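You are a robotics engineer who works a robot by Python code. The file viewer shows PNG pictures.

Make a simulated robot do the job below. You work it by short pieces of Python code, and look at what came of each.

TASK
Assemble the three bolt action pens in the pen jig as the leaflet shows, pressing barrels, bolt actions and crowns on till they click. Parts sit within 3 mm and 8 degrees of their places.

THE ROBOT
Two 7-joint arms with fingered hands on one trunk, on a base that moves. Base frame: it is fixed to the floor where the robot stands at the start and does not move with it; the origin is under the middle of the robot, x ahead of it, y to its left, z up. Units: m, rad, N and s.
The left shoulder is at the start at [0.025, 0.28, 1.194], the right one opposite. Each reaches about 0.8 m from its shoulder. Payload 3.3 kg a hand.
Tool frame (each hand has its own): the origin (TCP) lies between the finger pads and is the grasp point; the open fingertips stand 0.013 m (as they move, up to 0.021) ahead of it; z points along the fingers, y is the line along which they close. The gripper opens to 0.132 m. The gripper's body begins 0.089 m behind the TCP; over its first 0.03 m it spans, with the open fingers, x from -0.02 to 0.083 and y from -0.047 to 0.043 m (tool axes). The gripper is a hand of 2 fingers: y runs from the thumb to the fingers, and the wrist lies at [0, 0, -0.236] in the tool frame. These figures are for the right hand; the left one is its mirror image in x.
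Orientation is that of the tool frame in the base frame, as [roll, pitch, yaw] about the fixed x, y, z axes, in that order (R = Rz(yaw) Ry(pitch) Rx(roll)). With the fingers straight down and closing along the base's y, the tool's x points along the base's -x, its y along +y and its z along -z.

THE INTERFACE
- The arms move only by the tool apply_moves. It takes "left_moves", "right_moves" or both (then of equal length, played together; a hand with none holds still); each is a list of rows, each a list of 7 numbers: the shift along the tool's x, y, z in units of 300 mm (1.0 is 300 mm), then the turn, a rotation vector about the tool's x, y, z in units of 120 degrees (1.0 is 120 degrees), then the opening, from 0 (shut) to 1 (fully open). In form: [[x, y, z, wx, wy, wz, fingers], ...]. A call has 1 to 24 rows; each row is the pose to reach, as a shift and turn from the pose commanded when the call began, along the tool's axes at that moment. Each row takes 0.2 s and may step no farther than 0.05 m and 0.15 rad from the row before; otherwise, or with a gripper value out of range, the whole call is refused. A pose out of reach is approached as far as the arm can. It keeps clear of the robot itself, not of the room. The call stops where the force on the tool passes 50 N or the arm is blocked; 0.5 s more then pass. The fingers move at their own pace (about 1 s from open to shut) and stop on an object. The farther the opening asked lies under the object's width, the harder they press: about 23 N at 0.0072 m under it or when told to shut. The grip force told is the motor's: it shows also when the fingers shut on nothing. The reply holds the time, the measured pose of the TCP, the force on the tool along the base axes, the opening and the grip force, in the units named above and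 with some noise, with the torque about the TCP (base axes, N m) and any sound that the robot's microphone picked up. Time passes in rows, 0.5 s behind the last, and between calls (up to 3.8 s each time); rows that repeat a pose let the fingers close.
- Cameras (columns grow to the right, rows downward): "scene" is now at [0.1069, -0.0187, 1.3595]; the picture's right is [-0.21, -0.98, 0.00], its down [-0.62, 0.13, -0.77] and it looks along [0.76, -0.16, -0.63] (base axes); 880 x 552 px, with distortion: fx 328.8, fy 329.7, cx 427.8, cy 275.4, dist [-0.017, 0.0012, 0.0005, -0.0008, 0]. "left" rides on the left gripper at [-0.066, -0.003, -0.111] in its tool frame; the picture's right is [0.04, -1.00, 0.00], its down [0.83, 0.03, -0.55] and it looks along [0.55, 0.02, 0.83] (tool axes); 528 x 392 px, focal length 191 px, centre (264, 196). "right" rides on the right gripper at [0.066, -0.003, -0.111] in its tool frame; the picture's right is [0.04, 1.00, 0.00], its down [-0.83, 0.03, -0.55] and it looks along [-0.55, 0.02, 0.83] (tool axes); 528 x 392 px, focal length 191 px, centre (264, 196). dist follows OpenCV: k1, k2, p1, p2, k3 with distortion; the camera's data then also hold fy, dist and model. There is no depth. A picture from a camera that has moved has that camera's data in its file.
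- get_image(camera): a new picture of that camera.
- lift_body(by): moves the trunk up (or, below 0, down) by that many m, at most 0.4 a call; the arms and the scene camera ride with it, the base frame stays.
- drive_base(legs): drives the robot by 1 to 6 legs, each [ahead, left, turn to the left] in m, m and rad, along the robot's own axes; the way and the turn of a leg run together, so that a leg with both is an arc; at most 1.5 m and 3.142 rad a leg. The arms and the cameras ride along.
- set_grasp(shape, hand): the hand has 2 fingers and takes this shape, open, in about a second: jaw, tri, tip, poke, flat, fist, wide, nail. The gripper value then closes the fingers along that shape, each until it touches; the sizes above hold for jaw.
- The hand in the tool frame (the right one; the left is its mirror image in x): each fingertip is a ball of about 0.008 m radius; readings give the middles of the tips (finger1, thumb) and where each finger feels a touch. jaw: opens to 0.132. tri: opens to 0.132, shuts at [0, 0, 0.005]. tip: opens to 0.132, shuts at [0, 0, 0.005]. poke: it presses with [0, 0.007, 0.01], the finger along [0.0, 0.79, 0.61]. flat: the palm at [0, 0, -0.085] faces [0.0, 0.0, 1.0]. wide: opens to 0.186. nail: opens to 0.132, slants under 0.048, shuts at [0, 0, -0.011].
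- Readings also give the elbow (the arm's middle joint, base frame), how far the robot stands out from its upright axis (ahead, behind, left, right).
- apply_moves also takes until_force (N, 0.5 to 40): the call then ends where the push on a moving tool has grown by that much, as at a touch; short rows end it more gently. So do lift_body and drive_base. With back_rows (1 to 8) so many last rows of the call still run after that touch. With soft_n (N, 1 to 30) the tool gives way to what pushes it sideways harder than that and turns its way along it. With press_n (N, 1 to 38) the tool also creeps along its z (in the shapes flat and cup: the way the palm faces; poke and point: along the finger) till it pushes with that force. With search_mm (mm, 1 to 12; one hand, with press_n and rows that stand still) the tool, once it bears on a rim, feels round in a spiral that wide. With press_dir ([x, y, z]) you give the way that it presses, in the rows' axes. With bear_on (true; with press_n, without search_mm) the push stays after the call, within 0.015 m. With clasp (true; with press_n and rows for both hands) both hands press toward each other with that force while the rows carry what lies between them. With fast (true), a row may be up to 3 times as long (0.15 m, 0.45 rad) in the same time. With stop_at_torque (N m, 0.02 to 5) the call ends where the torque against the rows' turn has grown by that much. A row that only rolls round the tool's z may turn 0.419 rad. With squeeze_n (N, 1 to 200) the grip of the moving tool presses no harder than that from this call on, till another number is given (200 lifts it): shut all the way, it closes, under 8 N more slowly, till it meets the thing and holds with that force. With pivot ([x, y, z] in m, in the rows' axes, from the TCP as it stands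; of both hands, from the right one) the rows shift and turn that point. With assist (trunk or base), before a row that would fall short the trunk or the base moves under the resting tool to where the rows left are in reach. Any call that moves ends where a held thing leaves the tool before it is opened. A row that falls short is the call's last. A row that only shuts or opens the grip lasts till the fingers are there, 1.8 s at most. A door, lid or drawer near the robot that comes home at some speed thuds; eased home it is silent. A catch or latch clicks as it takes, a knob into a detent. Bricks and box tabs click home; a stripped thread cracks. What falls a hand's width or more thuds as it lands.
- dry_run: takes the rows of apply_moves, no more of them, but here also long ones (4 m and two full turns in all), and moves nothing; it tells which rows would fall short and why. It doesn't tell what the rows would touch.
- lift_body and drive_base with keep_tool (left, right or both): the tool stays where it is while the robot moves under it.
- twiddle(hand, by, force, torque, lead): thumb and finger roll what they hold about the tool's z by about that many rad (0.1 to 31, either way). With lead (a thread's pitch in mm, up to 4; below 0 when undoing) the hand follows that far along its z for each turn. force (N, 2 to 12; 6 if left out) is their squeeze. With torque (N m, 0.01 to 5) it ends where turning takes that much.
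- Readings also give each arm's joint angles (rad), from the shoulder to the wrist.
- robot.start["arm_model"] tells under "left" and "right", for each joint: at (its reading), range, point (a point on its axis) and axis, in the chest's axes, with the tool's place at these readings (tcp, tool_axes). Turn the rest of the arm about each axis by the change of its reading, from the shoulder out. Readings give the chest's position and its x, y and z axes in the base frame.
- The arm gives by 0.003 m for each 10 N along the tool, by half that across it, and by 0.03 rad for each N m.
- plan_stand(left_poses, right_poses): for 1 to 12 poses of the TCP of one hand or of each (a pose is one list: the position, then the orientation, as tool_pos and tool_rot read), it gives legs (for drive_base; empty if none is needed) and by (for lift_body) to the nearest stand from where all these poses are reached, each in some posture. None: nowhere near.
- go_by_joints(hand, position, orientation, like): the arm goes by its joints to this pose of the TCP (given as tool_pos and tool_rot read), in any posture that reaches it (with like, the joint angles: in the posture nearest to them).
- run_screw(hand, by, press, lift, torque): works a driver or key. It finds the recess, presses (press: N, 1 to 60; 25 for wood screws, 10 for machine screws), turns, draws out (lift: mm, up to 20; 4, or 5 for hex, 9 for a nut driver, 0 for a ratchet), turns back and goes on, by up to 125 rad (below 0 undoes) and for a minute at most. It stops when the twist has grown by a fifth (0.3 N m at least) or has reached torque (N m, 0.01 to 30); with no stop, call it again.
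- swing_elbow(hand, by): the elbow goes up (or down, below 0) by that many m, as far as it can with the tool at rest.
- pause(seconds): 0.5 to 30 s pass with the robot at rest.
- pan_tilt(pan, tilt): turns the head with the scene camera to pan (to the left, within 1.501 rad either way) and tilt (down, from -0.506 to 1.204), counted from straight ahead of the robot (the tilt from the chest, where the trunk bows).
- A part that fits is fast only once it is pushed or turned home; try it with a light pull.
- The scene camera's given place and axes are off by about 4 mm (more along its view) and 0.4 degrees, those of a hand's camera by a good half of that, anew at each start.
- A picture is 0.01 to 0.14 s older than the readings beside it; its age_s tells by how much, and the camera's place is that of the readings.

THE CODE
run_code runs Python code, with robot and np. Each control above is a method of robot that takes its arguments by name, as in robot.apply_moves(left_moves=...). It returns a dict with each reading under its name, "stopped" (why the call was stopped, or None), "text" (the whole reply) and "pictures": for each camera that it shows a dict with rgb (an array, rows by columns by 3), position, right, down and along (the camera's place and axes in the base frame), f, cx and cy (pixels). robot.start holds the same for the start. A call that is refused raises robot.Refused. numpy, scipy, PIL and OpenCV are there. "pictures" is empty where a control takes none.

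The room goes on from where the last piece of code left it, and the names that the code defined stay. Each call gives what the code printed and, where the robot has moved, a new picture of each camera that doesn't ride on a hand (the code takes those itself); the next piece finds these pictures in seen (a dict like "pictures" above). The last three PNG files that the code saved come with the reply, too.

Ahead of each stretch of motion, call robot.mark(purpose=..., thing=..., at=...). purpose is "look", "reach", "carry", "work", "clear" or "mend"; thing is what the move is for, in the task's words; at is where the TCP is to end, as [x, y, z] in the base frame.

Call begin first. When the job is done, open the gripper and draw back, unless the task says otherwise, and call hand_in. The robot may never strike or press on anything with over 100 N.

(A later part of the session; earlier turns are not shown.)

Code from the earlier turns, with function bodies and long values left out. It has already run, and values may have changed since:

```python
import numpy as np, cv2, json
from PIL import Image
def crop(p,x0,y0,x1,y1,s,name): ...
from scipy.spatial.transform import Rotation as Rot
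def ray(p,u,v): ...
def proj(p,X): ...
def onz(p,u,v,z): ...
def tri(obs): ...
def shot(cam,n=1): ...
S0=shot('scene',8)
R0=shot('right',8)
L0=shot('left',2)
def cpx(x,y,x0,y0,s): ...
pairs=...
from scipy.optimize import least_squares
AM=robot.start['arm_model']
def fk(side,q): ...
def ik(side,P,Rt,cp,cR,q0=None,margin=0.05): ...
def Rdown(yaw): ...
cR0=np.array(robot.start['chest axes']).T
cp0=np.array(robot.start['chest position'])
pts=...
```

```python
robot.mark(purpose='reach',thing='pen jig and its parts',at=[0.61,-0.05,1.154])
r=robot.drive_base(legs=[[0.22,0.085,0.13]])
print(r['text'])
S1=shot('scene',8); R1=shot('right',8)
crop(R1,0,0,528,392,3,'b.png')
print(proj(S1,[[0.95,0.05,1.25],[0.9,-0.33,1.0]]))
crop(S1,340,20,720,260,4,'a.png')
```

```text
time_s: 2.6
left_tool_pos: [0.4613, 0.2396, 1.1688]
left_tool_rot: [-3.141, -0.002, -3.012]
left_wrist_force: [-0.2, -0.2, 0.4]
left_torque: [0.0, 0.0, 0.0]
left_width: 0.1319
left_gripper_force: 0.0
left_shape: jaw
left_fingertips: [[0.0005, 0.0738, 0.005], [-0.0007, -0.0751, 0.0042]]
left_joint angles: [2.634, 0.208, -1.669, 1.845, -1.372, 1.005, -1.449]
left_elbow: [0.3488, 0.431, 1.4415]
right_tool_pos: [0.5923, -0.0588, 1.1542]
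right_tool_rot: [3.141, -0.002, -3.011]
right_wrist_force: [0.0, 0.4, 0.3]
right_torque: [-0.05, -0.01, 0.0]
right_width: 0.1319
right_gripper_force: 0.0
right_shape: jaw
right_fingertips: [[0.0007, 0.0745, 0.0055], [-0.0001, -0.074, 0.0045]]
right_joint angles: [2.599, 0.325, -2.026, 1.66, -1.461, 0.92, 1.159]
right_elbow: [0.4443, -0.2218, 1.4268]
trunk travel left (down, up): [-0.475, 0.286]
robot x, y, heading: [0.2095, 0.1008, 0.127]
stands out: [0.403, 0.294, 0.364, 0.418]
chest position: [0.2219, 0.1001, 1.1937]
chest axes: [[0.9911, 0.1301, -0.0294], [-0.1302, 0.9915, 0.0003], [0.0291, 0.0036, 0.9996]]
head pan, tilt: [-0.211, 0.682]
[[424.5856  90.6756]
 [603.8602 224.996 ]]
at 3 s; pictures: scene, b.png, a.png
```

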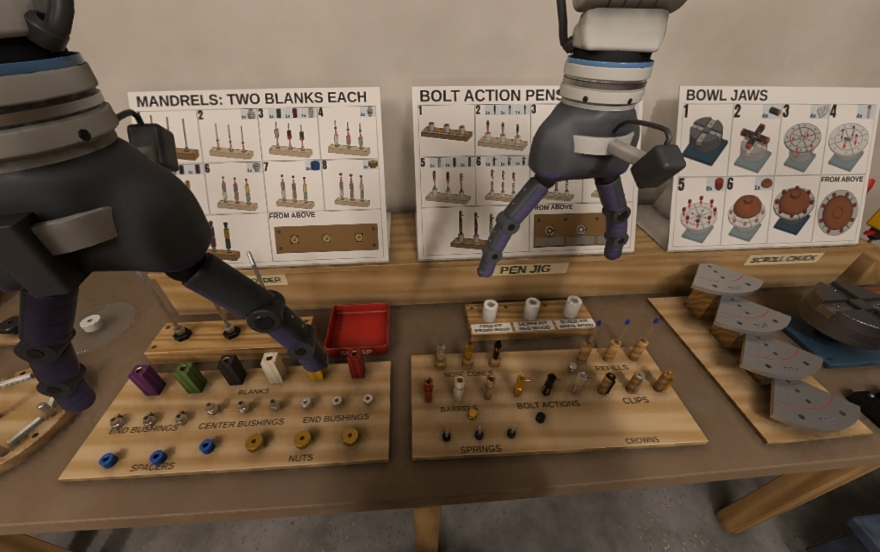

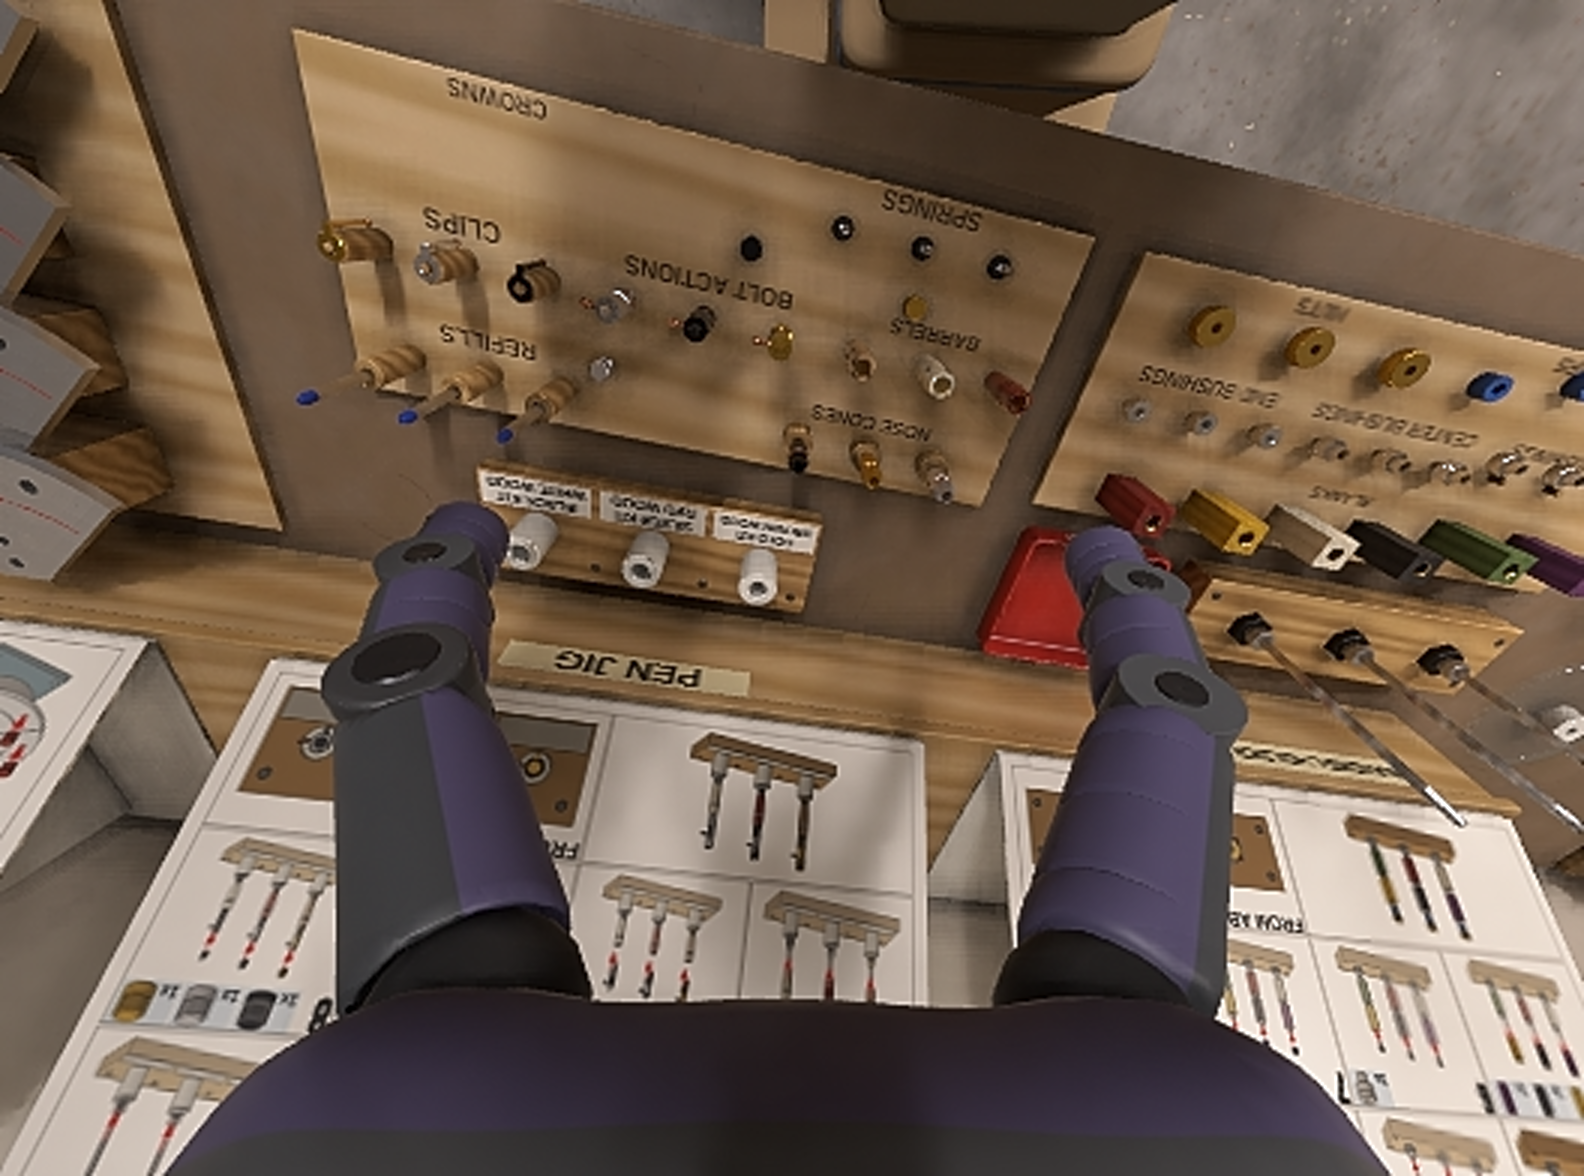

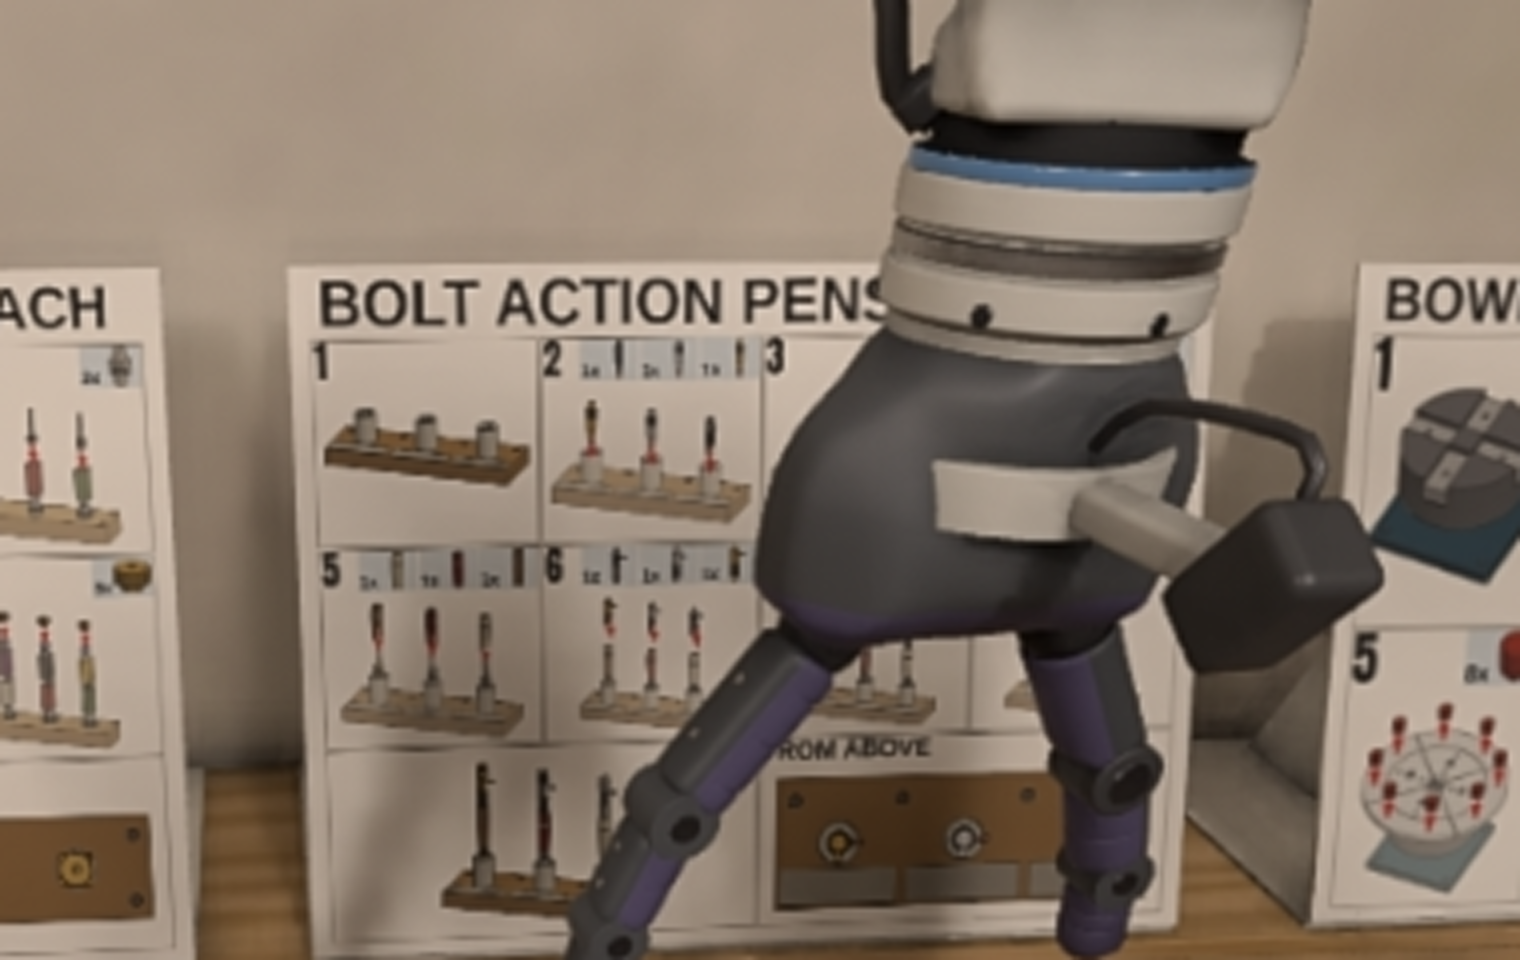

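```python
def crop(p,x0,y0,x1,y1,s,name,rot=False,gamma=1.0):
    im=p['rgb'][y0:y1,x0:x1]
    im=cv2.resize(im,None,fx=s,fy=s,interpolation=cv2.INTER_CUBIC)
    if gamma!=1: im=(255*(im/255.)**gamma).astype(np.uint8)
    if rot: im=im[::-1,::-1]
    Image.fromarray(np.ascontiguousarray(im)).save(name)
crop(S1,405,285,715,465,5,'a.png',gamma=0.8)
crop(R1,90,50,240,210,8,'b.png',rot=True,gamma=.8)
crop(R1,220,50,370,210,8,'c.png',rot=True,gamma=.8)
```

```text
at 3 s; pictures: a.png, b.png, c.png
```

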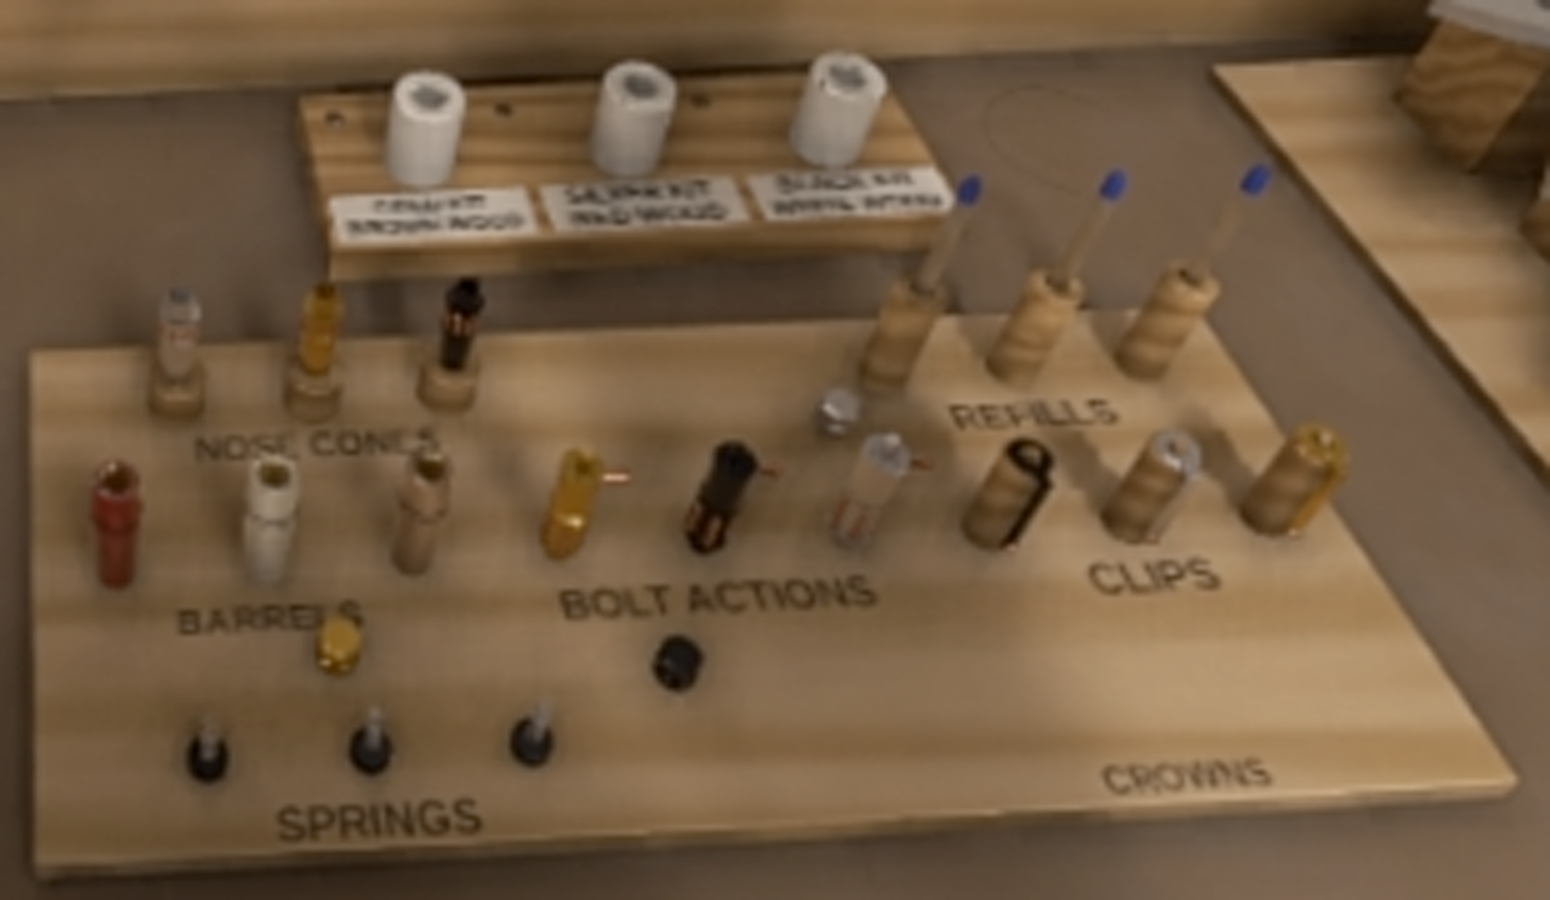

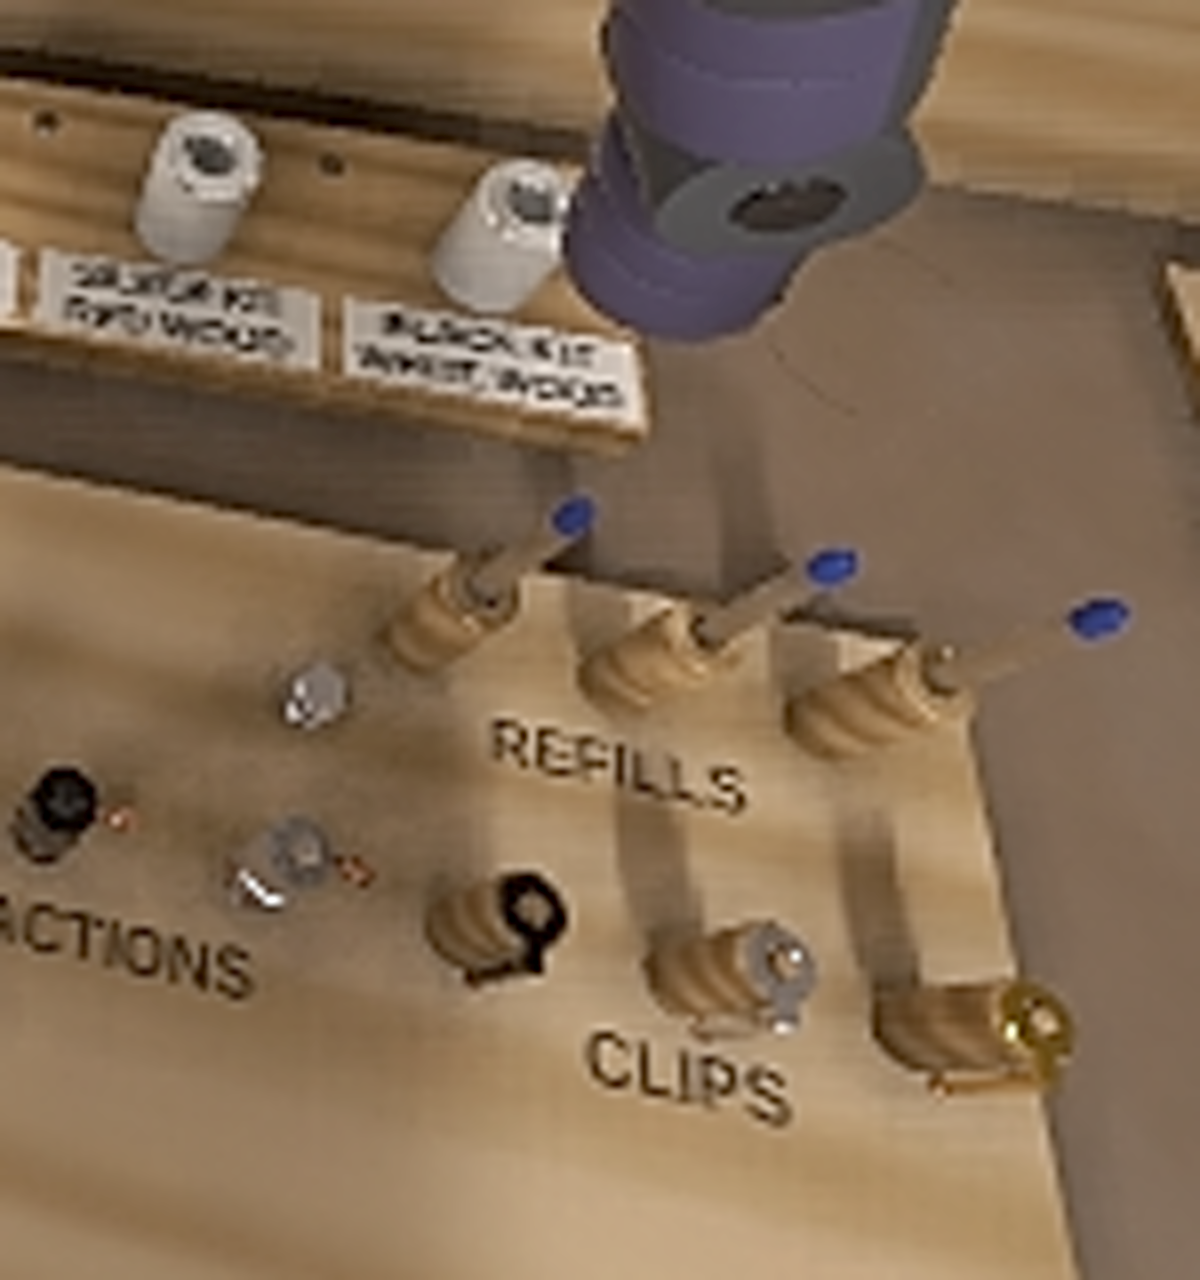

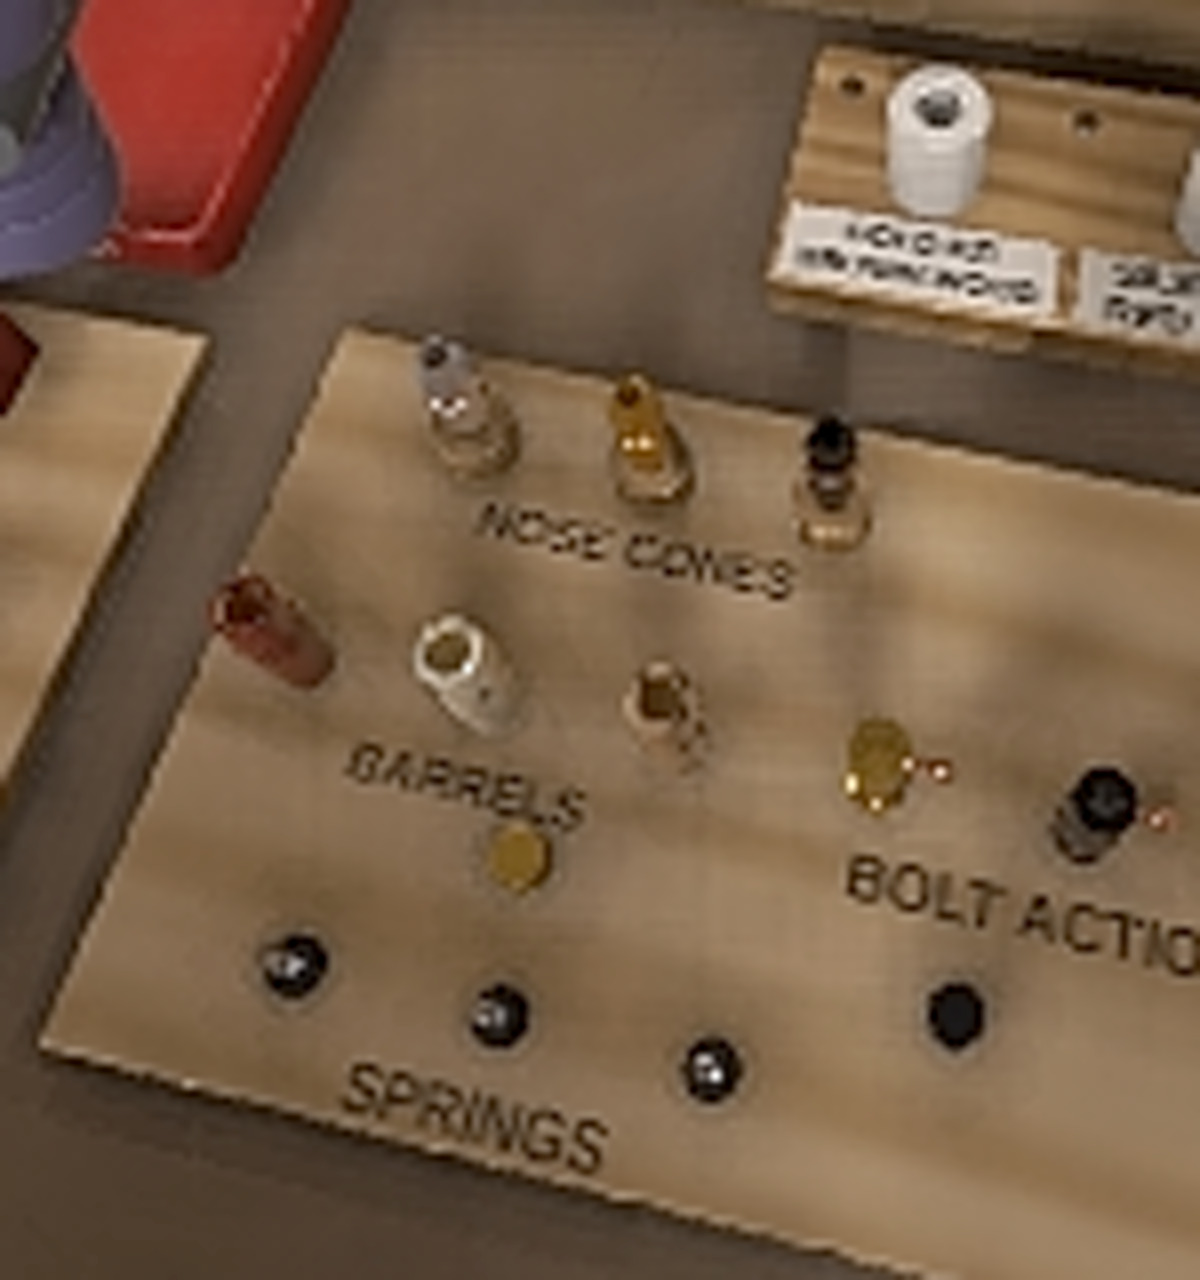

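```python
def rpx(x,y,x0,y0,x1,y1,s): return cpx((x1-x0)*s-1-x,(y1-y0)*s-1-y,x0,y0,s)
Rb=lambda x,y: rpx(x,y,90,50,240,210,8); Rc=lambda x,y: rpx(x,y,220,50,370,210,8); Sa=lambda x,y: cpx(x,y,405,285,5)
D={'cupL':(Sa(428,97),Rc(938,107)),'cupM':(Sa(640,87),Rb(209,154)),'cupR':(Sa(847,77),Rb(530,203)),
'noseS':(Sa(180,296),Rc(435,353)),'noseG':(Sa(323,290),Rc(628,393)),'noseK':(Sa(466,287),Rc(830,437)),
'barRed':(Sa(117,477),Rc(240,603)),'barWhite':(Sa(273,475),Rc(447,650)),'barBrown':(Sa(430,468),Rc(656,697)),
'ref1':(Sa(971,184),Rb(579,510)),'ref2':(Sa(1115,180),Rb(842,563)),'ref3':(Sa(1259,175),Rb(1112,615)),
'clipK':(Sa(1030,457),Rb(533,909)),'clipS':(Sa(1178,452),Rb(782,962)),'clipG':(Sa(1322,447),Rb(1040,1020)),
'crG':(Sa(340,638),Rc(519,859)),'crK':(Sa(680,657),Rc(955,1015)),'crS':(Sa(840,407),Rb(318,690)),
'sp1':(Sa(208,725),Rc(283,965)),'sp2':(Sa(374,715),Rc(490,1015)),'sp3':(Sa(541,709),Rc(708,1070)),
'boltG':(Sa(582,460),Rc(880,750)),'boltK':(Sa(737,455),Rb(68,797)),'boltS':(Sa(888,449),Rb(302,850)),
'hG':(Sa(625,478),Rc(942,770)),'hK':(Sa(773,471),Rb(122,820)),'hS':(Sa(925,464),Rb(360,873)),
'bBL':(Sa(30,352),Rc(347,328)),'bFL':(Sa(35,866),Rc(40,1043)),'bFR':(Sa(1517,778),cpx(293,30,0,0,3)),
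'scr1':(Sa(334,119),Rc(852,86)),'scr2':(Sa(503,108),Rc(1086,121)),'scr3':(Sa(702,101),Rb(332,165))}
P0={}
for k,(a,b) in D.items():
    X,e=tri([(S1,*a),(R1,*b)]); P0[k]=X; print(k,X,round(e[0]*1000,1))
```

```text
cupL [ 0.7479 -0.0551  0.9344] 0.2
cupM [ 0.7474 -0.1356  0.9337] 0.2
cupR [ 0.7462 -0.2152  0.934 ] 0.1
noseS [0.6539 0.0479 0.9463] 0.0
noseG [0.6519 0.0022 0.9469] 0.3
noseK [ 0.6499 -0.0438  0.946 ] 0.5
barRed [0.5944 0.0726 0.9403] 0.1
barWhite [0.5929 0.0271 0.9381] 0.0
barBrown [ 0.5907 -0.0187  0.9397] 0.3
ref1 [ 0.6452 -0.1956  0.986 ] 0.1
ref2 [ 0.6435 -0.2421  0.9854] 0.4
ref3 [ 0.6418 -0.2884  0.9855] 0.2
clipK [ 0.5847 -0.2033  0.9305] 0.1
clipS [ 0.5838 -0.2509  0.9283] 0.1
clipG [ 0.5824 -0.2981  0.9269] 0.3
crG [0.5612 0.0094 0.9003] 0.5
crK [ 0.5481 -0.0882  0.8995] 0.2
crS [ 0.6279 -0.1712  0.899 ] 0.1
sp1 [0.5341 0.0509 0.9082] 1.8
sp2 [0.5324 0.0054 0.9106] 1.2
sp3 [ 0.5303 -0.0404  0.9116] 0.6
boltG [ 0.5892 -0.0647  0.9392] 0.6
boltK [ 0.5881 -0.1111  0.9382] 0.1
boltS [ 0.5862 -0.1568  0.9382] 0.0
hG [ 0.5886 -0.0785  0.93  ] 0.3
hK [ 0.5869 -0.1234  0.9305] 0.2
hS [ 0.5854 -0.1703  0.9302] 0.1
bBL [0.681  0.096  0.8867] 0.5
bFL [0.5107 0.1017 0.8876] 0.0
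bFR [ 0.4966 -0.3163  0.8908] 0.4
scr1 [ 0.7748 -0.0279  0.8984] 0.1
scr2 [ 0.7737 -0.0959  0.8997] 0.6
scr3 [ 0.773  -0.177   0.8983] 0.1
at 3 s; pictures: none, as the robot has not moved
```

```python
import time
rs=[robot.get_image(camera='right') for i in range(6)]
print(rs[0].keys())
for x in rs:
    p=x['pictures']['right']; print(np.array(p['position'])*1000,p['along'],p['age_s'],x.get('time_s'))
a=rs[0]['pictures']['right']['rgb'].astype(float); b=rs[1]['pictures']['right']['rgb'].astype(float); print((a-b).std())
print([repr(v) for v in rs[0]['pictures']['right']['position']])
# riser and leaflet
print('leaflet BL',tri([(S1,418,260),(R1,*cpx(922,742,0,0,3))]), tri([(S0,*cpx(178,955,295,55,6)),(S1,418,260),(R1,*cpx(922,742,0,0,3))]))
print('leaflet TL',tri([(S0,*cpx(53,102,295,55,6)),(S1,*cpx(288,267,340,20,4))]))
print('riser foot',onz(S1,*Sa(150,90),0.88),onz(S1,*Sa(1200,45),0.88))
print('label',tri([(S1,495,265.5),(R1,*cpx(750,697,0,0,3))]))
import os; print(os.cpu_count(), cv2.__version__)
```

```text
dict_keys(['stopped', 'text', 'taken', 'pictures'])
[ 526.8  -69.  1266.5] [ 0.5437  0.0955 -0.8338] 0.038 None
[ 526.8  -69.  1266.5] [ 0.5437  0.0955 -0.8338] 0.038 None
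[ 526.8  -69.  1266.5] [ 0.5437  0.0955 -0.8338] 0.038 None
[ 526.8  -69.  1266.5] [ 0.5437  0.0955 -0.8338] 0.038 None
[ 526.8  -69.  1266.5] [ 0.5437  0.0955 -0.8338] 0.038 None
[ 526.8  -69.  1266.5] [ 0.5437  0.0955 -0.8338] 0.038 None
1.1631965614646484
['np.float64(0.5268)', 'np.float64(-0.069)', 'np.float64(1.2665)']
leaflet BL (array([0.8176, 0.0736, 0.9913]), [1.9734769180291364e-07, 1.9734769183358073e-07]) (array([0.8183, 0.0736, 0.9906]), [0.0004316802386161005, 0.00024733754797318997, 0.00031346754518154097])
leaflet TL (array([0.9644, 0.0713, 1.2545]), [9.243906314169948e-05, 9.24390631416331e-05])
riser foot [0.816  0.0409 0.88  ] [ 0.8071 -0.4177  0.88  ]
label (array([ 0.7633, -0.0546,  1.0176]), [0.004769006694567389, 0.004769006694567537])
2 4.12.0
at 3 s; pictures: none, as the robot has not moved
```

```python
cR1=np.array(r['chest axes']).T if 'chest axes' in r else None
cp1=np.array(r['chest position']); print(cp1)
pts=[[0.747,-0.055,0.95],[0.747,-0.215,0.95],[0.747,-0.055,1.12],[0.747,-0.215,1.12],[0.534,0.051,0.9],[0.53,-0.04,0.9],[0.582,-0.298,0.93],[0.582,-0.298,1.09],[0.594,0.073,0.93],[0.594,0.073,1.08],[0.642,-0.288,0.98],[0.642,-0.288,1.09]]
for lift in (0.05,0.1,0.15,0.2):
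    out=[ik('right',p,Rdown(0),cp1+[0,0,lift],cR1,q0=r['right_joint angles'],margin=0.1) for p in pts]
    print(lift,[round(o[1]*1000) for o in out],[round(float(o[2]),2) for o in out],'\n   elb',[round(float(o[0][3]),2) for o in out],'q5',[round(float(o[0][4]),2) for o in out],'q1',[round(float(o[0][0]),2) for o in out])
```

```text
[0.2219 0.1001 1.1937]
0.05 [0, 0, 1, 1, 0, 0, 0, 32, 0, 0, 0, 4] [0.0, 0.0, 0.03, 0.06, 0.0, 0.0, 0.0, 0.11, 0.0, 0.0, 0.0, 0.05] 
   elb [1.01, 1.12, 0.78, 1.02, 1.89, 2.16, 1.99, 2.1, 1.6, 1.57, 1.74, 1.72] q5 [-1.04, -1.08, -1.37, -1.37, -1.07, -1.05, -1.18, -1.37, -1.09, -1.25, -1.19, -1.37] q1 [1.89, 1.93, 2.17, 2.27, 1.83, 1.87, 2.22, 2.69, 1.88, 2.22, 2.26, 2.56]
0.1 [0, 0, 0, 0, 0, 0, 0, 15, 0, 0, 0, 0] [0.0, 0.0, 0.0, 0.0, 0.0, 0.0, 0.0, 0.02, 0.0, 0.0, 0.0, 0.0] 
   elb [0.96, 1.1, 0.95, 1.01, 1.8, 2.06, 1.93, 2.02, 1.53, 1.62, 1.72, 1.71] q5 [-0.98, -0.94, -1.16, -1.31, -1.03, -1.0, -1.04, -1.37, -1.04, -1.19, -1.09, -1.32] q1 [1.77, 1.83, 2.13, 2.16, 1.7, 1.73, 2.04, 2.55, 1.76, 2.11, 2.12, 2.41]
0.15 [0, 0, 0, 0, 0, 0, 0, 0, 0, 0, 0, 0] [0.0, 0.0, 0.0, 0.0, 0.0, 0.0, 0.0, 0.0, 0.0, 0.0, 0.0, 0.0] 
   elb [0.85, 1.01, 0.99, 1.12, 1.68, 1.93, 1.83, 2.01, 1.43, 1.63, 1.66, 1.74] q5 [-0.9, -0.86, -1.15, -1.17, -0.98, -0.94, -0.89, -1.35, -0.99, -1.14, -0.99, -1.22] q1 [1.64, 1.7, 2.02, 2.09, 1.57, 1.59, 1.85, 2.41, 1.64, 2.0, 1.94, 2.29]
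0.2 [0, 0, 0, 0, 0, 0, 0, 0, 0, 0, 0, 0] [0.0, 0.0, 0.0, 0.0, 0.0, 0.0, 0.0, 0.0, 0.0, 0.0, 0.0, 0.0] 
   elb [0.63, 0.85, 1.02, 1.13, 1.52, 1.78, 1.71, 2.0, 1.28, 1.6, 1.57, 1.72] q5 [-0.85, -0.77, -1.07, -1.1, -0.91, -0.86, -0.74, -1.21, -0.93, -1.09, -0.87, -1.1] q1 [1.48, 1.55, 1.93, 1.98, 1.44, 1.46, 1.67, 2.26, 1.51, 1.88, 1.79, 2.15]
at 3 s; pictures: none, as the robot has not moved
```

```python
LOG=[]; PICS={}
def pose_of(r,side='right'):
    return np.array(r[side+'_tool_pos']),Rot.from_euler('xyz',r[side+'_tool_rot']).as_matrix()
def camR(p):
    M=np.stack([p['right'],p['down'],p['along']],1); U,_,Vt=np.linalg.svd(M); return U@Vt
class St: pass
st=St()
def upd(r):
    st.r=r; st.P,st.R=pose_of(r)
    c=robot.get_image(camera='right')['pictures']['right']
    st.cP=np.array(c['position']); st.cR=camR(c)
    LOG.append(dict(t=r['time_s'],P=st.P,R=st.R,cP=st.cP,cR=st.cR,F=r['right_wrist_force'],w=r['right_width'],tips=r['right_fingertips'],q=r['right_joint angles']))
def brief(r):
    keep=[l for l in r['text'].split('\n') if not l.startswith(('left_','trunk','robot x','stands','chest','head','right_elbow','right_shape'))]
    print('\n'.join(keep))
def smooth_path(W,rad=0.02,n=400):
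    W=[np.array(w,float) for w in W]; pts=[W[0]]
    for i in range(1,len(W)-1):
        a,b,c=W[i-1],W[i],W[i+1]
        r1=min(rad,np.linalg.norm(b-a)*(0.5 if i>1 else 0.9)); r2=min(rad,np.linalg.norm(c-b)*(0.5 if i<len(W)-2 else 0.9))
        p=b+(a-b)/max(np.linalg.norm(a-b),1e-9)*r1; q=b+(c-b)/max(np.linalg.norm(c-b),1e-9)*r2
        for t in np.linspace(0,1,15): pts.append((1-t)**2*p+2*t*(1-t)*b+t*t*q)
    pts.append(W[-1]); pts=np.array(pts)
    s=np.r_[0,np.cumsum(np.linalg.norm(np.diff(pts,axis=0),axis=1))]
    return pts,s
def plan(W,Rt=None,w=None,step=0.03,rad=0.03,nmin=2,rot_span=(0,1),w_span=(0,1),hold=0):
    P,R=st.P,st.R
    Rt=R if Rt is None else Rt
    pts,s=smooth_path([P]+list(W),rad); L=s[-1]
    rv=Rot.from_matrix(R.T@Rt).as_rotvec(); ang=np.linalg.norm(rv)
    w0=st.w; w1=w0 if w is None else w
    n=max(nmin,int(np.ceil(L/step*1.3)))
    while True:
        t=np.arange(1,n+1)/n; u=t-0.6*np.sin(2*np.pi*t)/(2*np.pi)*(n>3)
        X=np.stack([np.interp(u*L,s,pts[:,k]) for k in range(3)],1) if L>1e-9 else np.tile(P,(n,1))
        ur=np.clip((u-rot_span[0])/(rot_span[1]-rot_span[0]),0,1); uw=np.clip((u-w_span[0])/(w_span[1]-w_span[0]),0,1)
        if np.max(np.diff(np.r_[0,ur]))*ang<0.145 and np.max(np.linalg.norm(np.diff(np.vstack([P,X]),axis=0),axis=1))<0.049: break
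        n+=1
    rows=[list(R.T@(x-P)/0.3)+list(rv*a/(2*np.pi/3))+[float(np.clip((w0+(w1-w0)*b)/0.132,0,1))] for x,a,b in zip(X,ur,uw)]
    rows+= [rows[-1]]*hold
    return [[float(v) for v in row] for row in rows],w1
def go(W,Rt=None,w=None,quiet=False,kw={},**a):
    rows,w1=plan(W,Rt,w,**a)
    assert len(rows)<=24,len(rows)
    r=robot.apply_moves(right_moves=rows,**kw); st.w=w1; upd(r)
    if not quiet: brief(r)
    elif r['stopped']: print('STOPPED',r['stopped'])
    return r
st.w=0.132
robot.mark(purpose='reach',thing='gold nose cone',at=[0.652,0.002,0.94])
r=robot.lift_body(by=0.12,keep_tool='right'); upd(r); print(r['text'])
PICS['R2']=shot('right',4); PICS['S2']=shot('scene',4)
r=go([[0.652,0.002,1.02]],Rdown(0),w=0.028)
PICS['R3']=shot('right',4); PICS['S3']=shot('scene',4)
crop(PICS['R3'],0,0,528,392,3,'a.png',rot=True)
crop(PICS['S3'],380,150,700,470,4,'b.png',gamma=.8)
for l in LOG: print(l['R'].T@(l['cP']-l['P'])*1000, Rot.from_matrix(l['R'].T@l['cR']).as_rotvec())
```

```text
time_s: 5.0
left_tool_pos: [0.4597, 0.2382, 1.2893]
left_tool_rot: [-3.141, -0.001, -3.012]
left_wrist_force: [-0.5, -0.8, 0.3]
left_torque: [0.0, 0.0, -0.01]
left_width: 0.1319
left_gripper_force: 0.1
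left_shape: jaw
left_fingertips: [[0.0005, 0.0738, 0.005], [-0.0007, -0.0751, 0.0042]]
left_joint angles: [2.562, 0.199, -1.613, 1.817, -1.463, 0.972, -1.491]
left_elbow: [0.3533, 0.4329, 1.5545]
right_tool_pos: [0.5904, -0.0581, 1.154]
right_tool_rot: [3.139, -0.001, -3.011]
right_wrist_force: [-1.2, 0.2, -0.4]
right_torque: [0.03, -0.01, 0.0]
right_width: 0.1319
right_gripper_force: 0.0
right_shape: jaw
right_fingertips: [[0.0007, 0.0745, 0.0055], [-0.0001, -0.074, 0.0045]]
right_joint angles: [2.306, 0.44, -1.993, 1.946, -1.25, 0.574, 1.457]
right_elbow: [0.4937, -0.2484, 1.487]
trunk travel left (down, up): [-0.595, 0.166]
robot x, y, heading: [0.2093, 0.1007, 0.127]
stands out: [0.397, 0.294, 0.358, 0.448]
chest position: [0.2173, 0.0997, 1.3131]
chest axes: [[0.9915, 0.1301, -0.0085], [-0.1301, 0.9915, 0.0005], [0.0085, 0.0006, 1.0]]
head pan, tilt: [-0.211, 0.682]
time_s: 6.9
right_tool_pos: [0.6521, 0.0011, 1.0187]
right_tool_rot: [-3.135, 0.0, -3.14]
right_wrist_force: [0.5, -0.5, -0.5]
right_torque: [0.01, 0.05, 0.01]
right_width: 0.0435
right_gripper_force: 0.0
right_fingertips: [[-0.0003, 0.0249, 0.0057], [0.0006, -0.0354, 0.0043]]
right_joint angles: [1.932, 0.173, -2.124, 1.543, -1.096, 0.36, 1.485]
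right joints allow a turn about the tool's z of: [1.571, -4.712]
[  65.0512   -2.6793 -111.6423] [-0.4651 -0.447   1.4813]
[  65.2025   -2.2365 -112.2877] [-0.4678 -0.4446  1.4822]
at 7 s; pictures: scene, a.png, b.png
```

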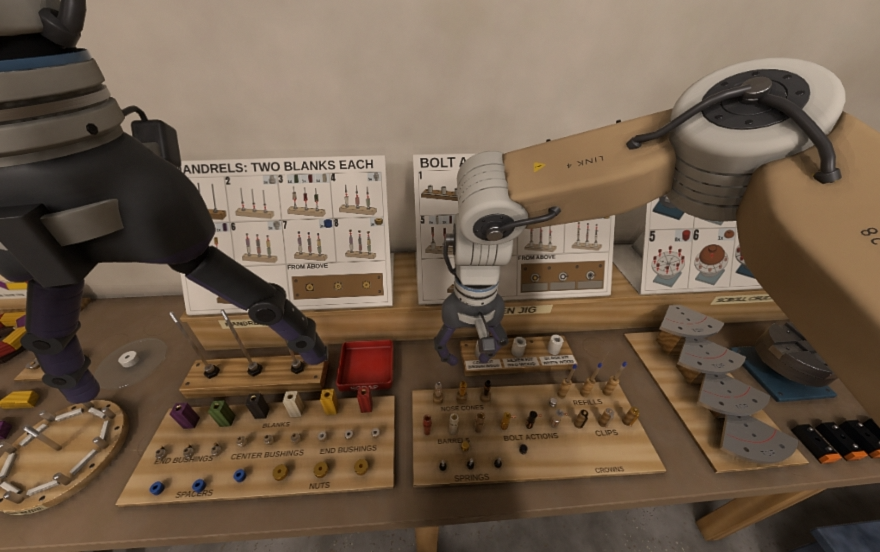

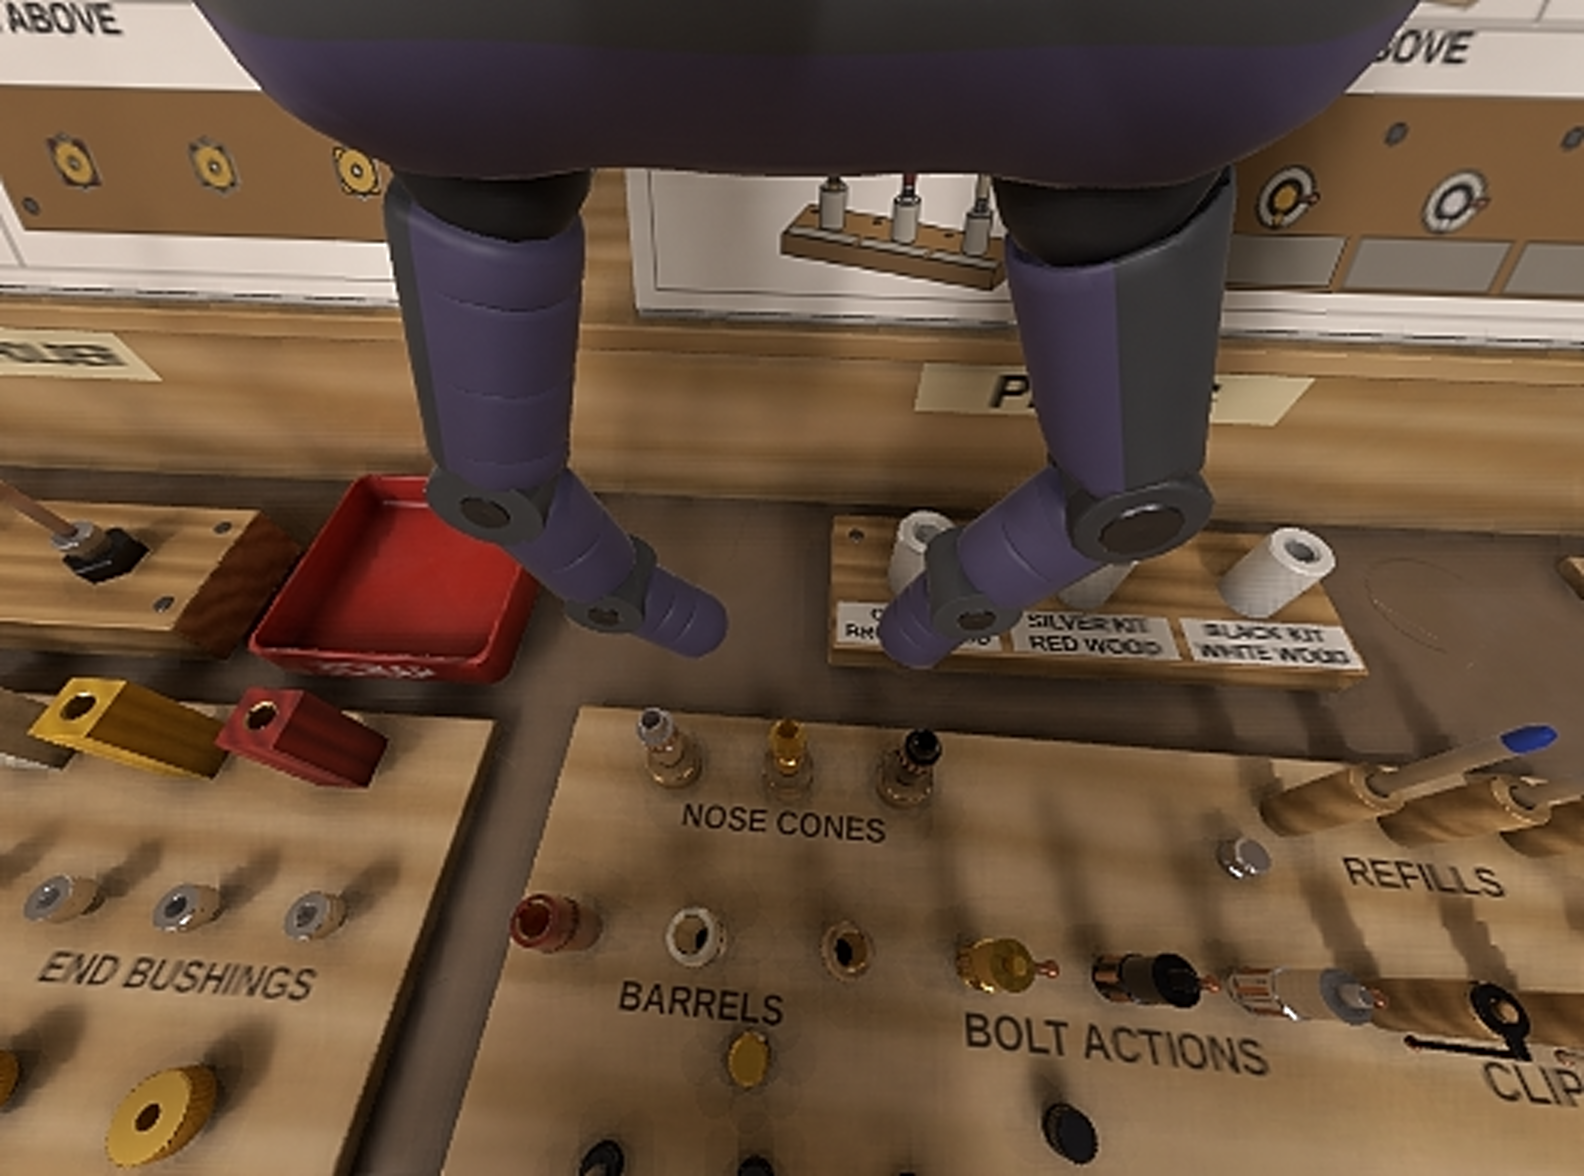

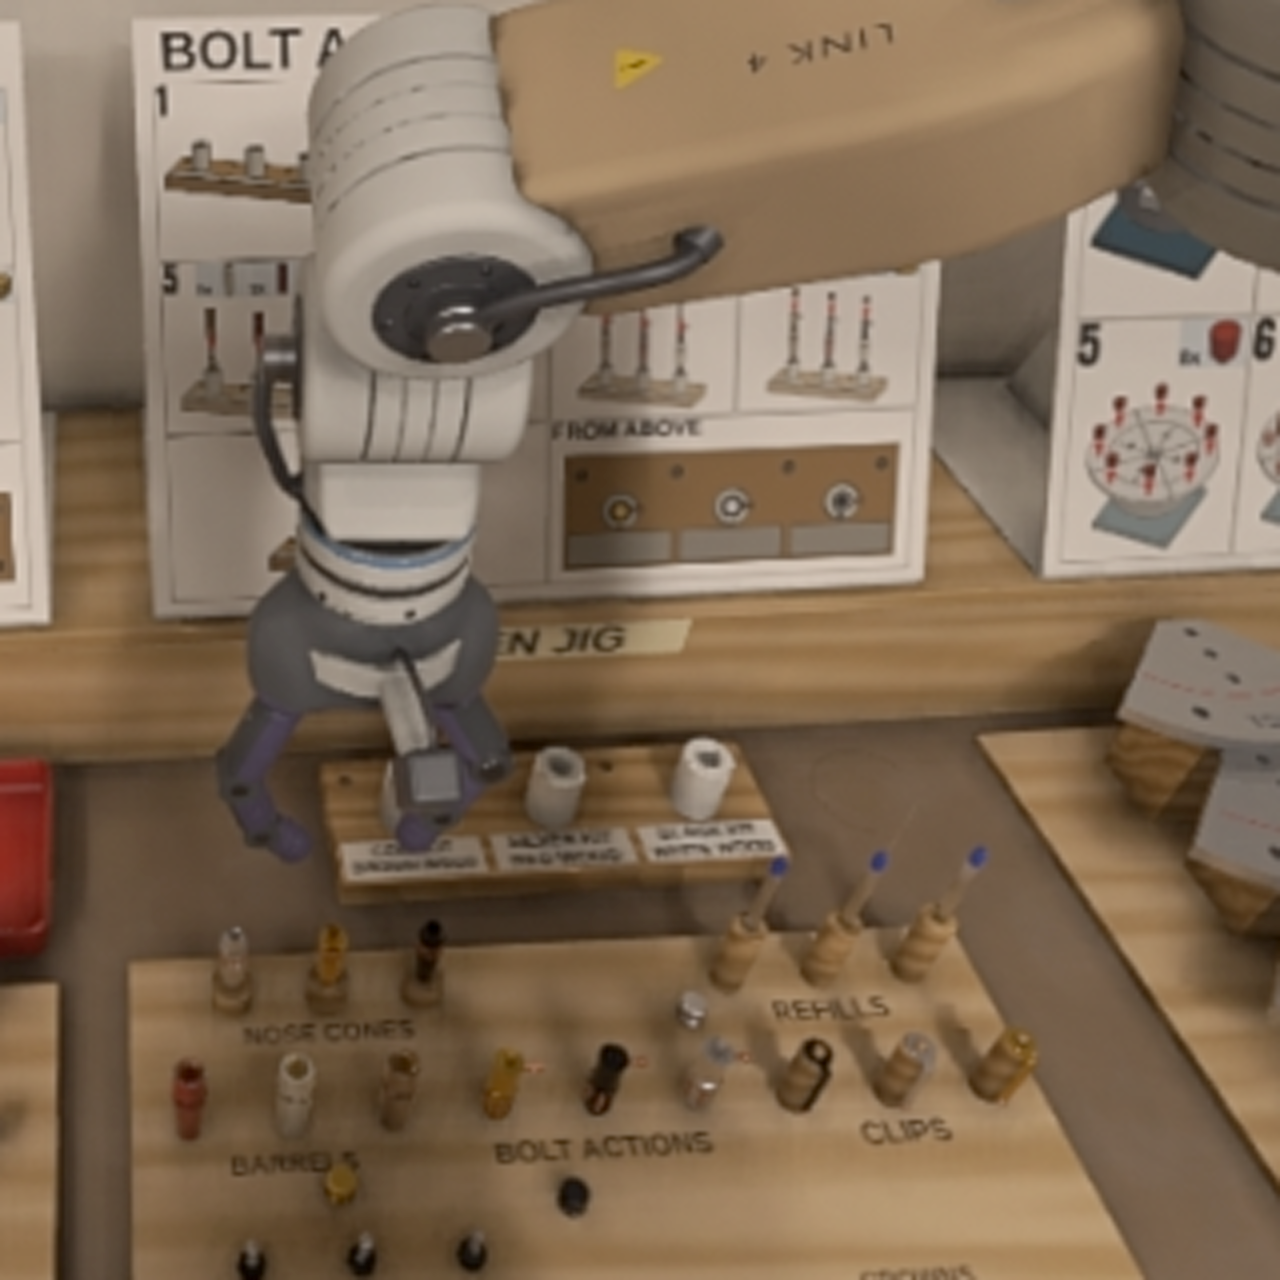

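```python
PICS['R0']=R0; PICS['R1']=R1; PICS['S0']=S0; PICS['S1']=S1
def ortho(p,O,U,V,nu,nv,res,gray=False):
    a=(np.arange(nu)-(nu-1)/2)*res; b=(np.arange(nv)-(nv-1)/2)*res
    A,B=np.meshgrid(a,b); X=np.array(O)+A[...,None]*np.array(U)+B[...,None]*np.array(V)
    uv=proj(p,X.reshape(-1,3)).reshape(nv,nu,2).astype(np.float32)
    im=p['rgb']
    if gray: im=cv2.cvtColor(im,cv2.COLOR_RGB2GRAY).astype(np.float32)
    return cv2.remap(im,uv[...,0],uv[...,1],cv2.INTER_CUBIC,borderValue=0)
ims=[ortho(PICS[k],[0.64,0.0,0.888],[0,-1,0],[-1,0,0],1400,640,0.0005) for k in ('R2','R3')]
Image.fromarray(np.vstack(ims)).save('a.png')
```

```text
at 7 s; pictures: a.png
```

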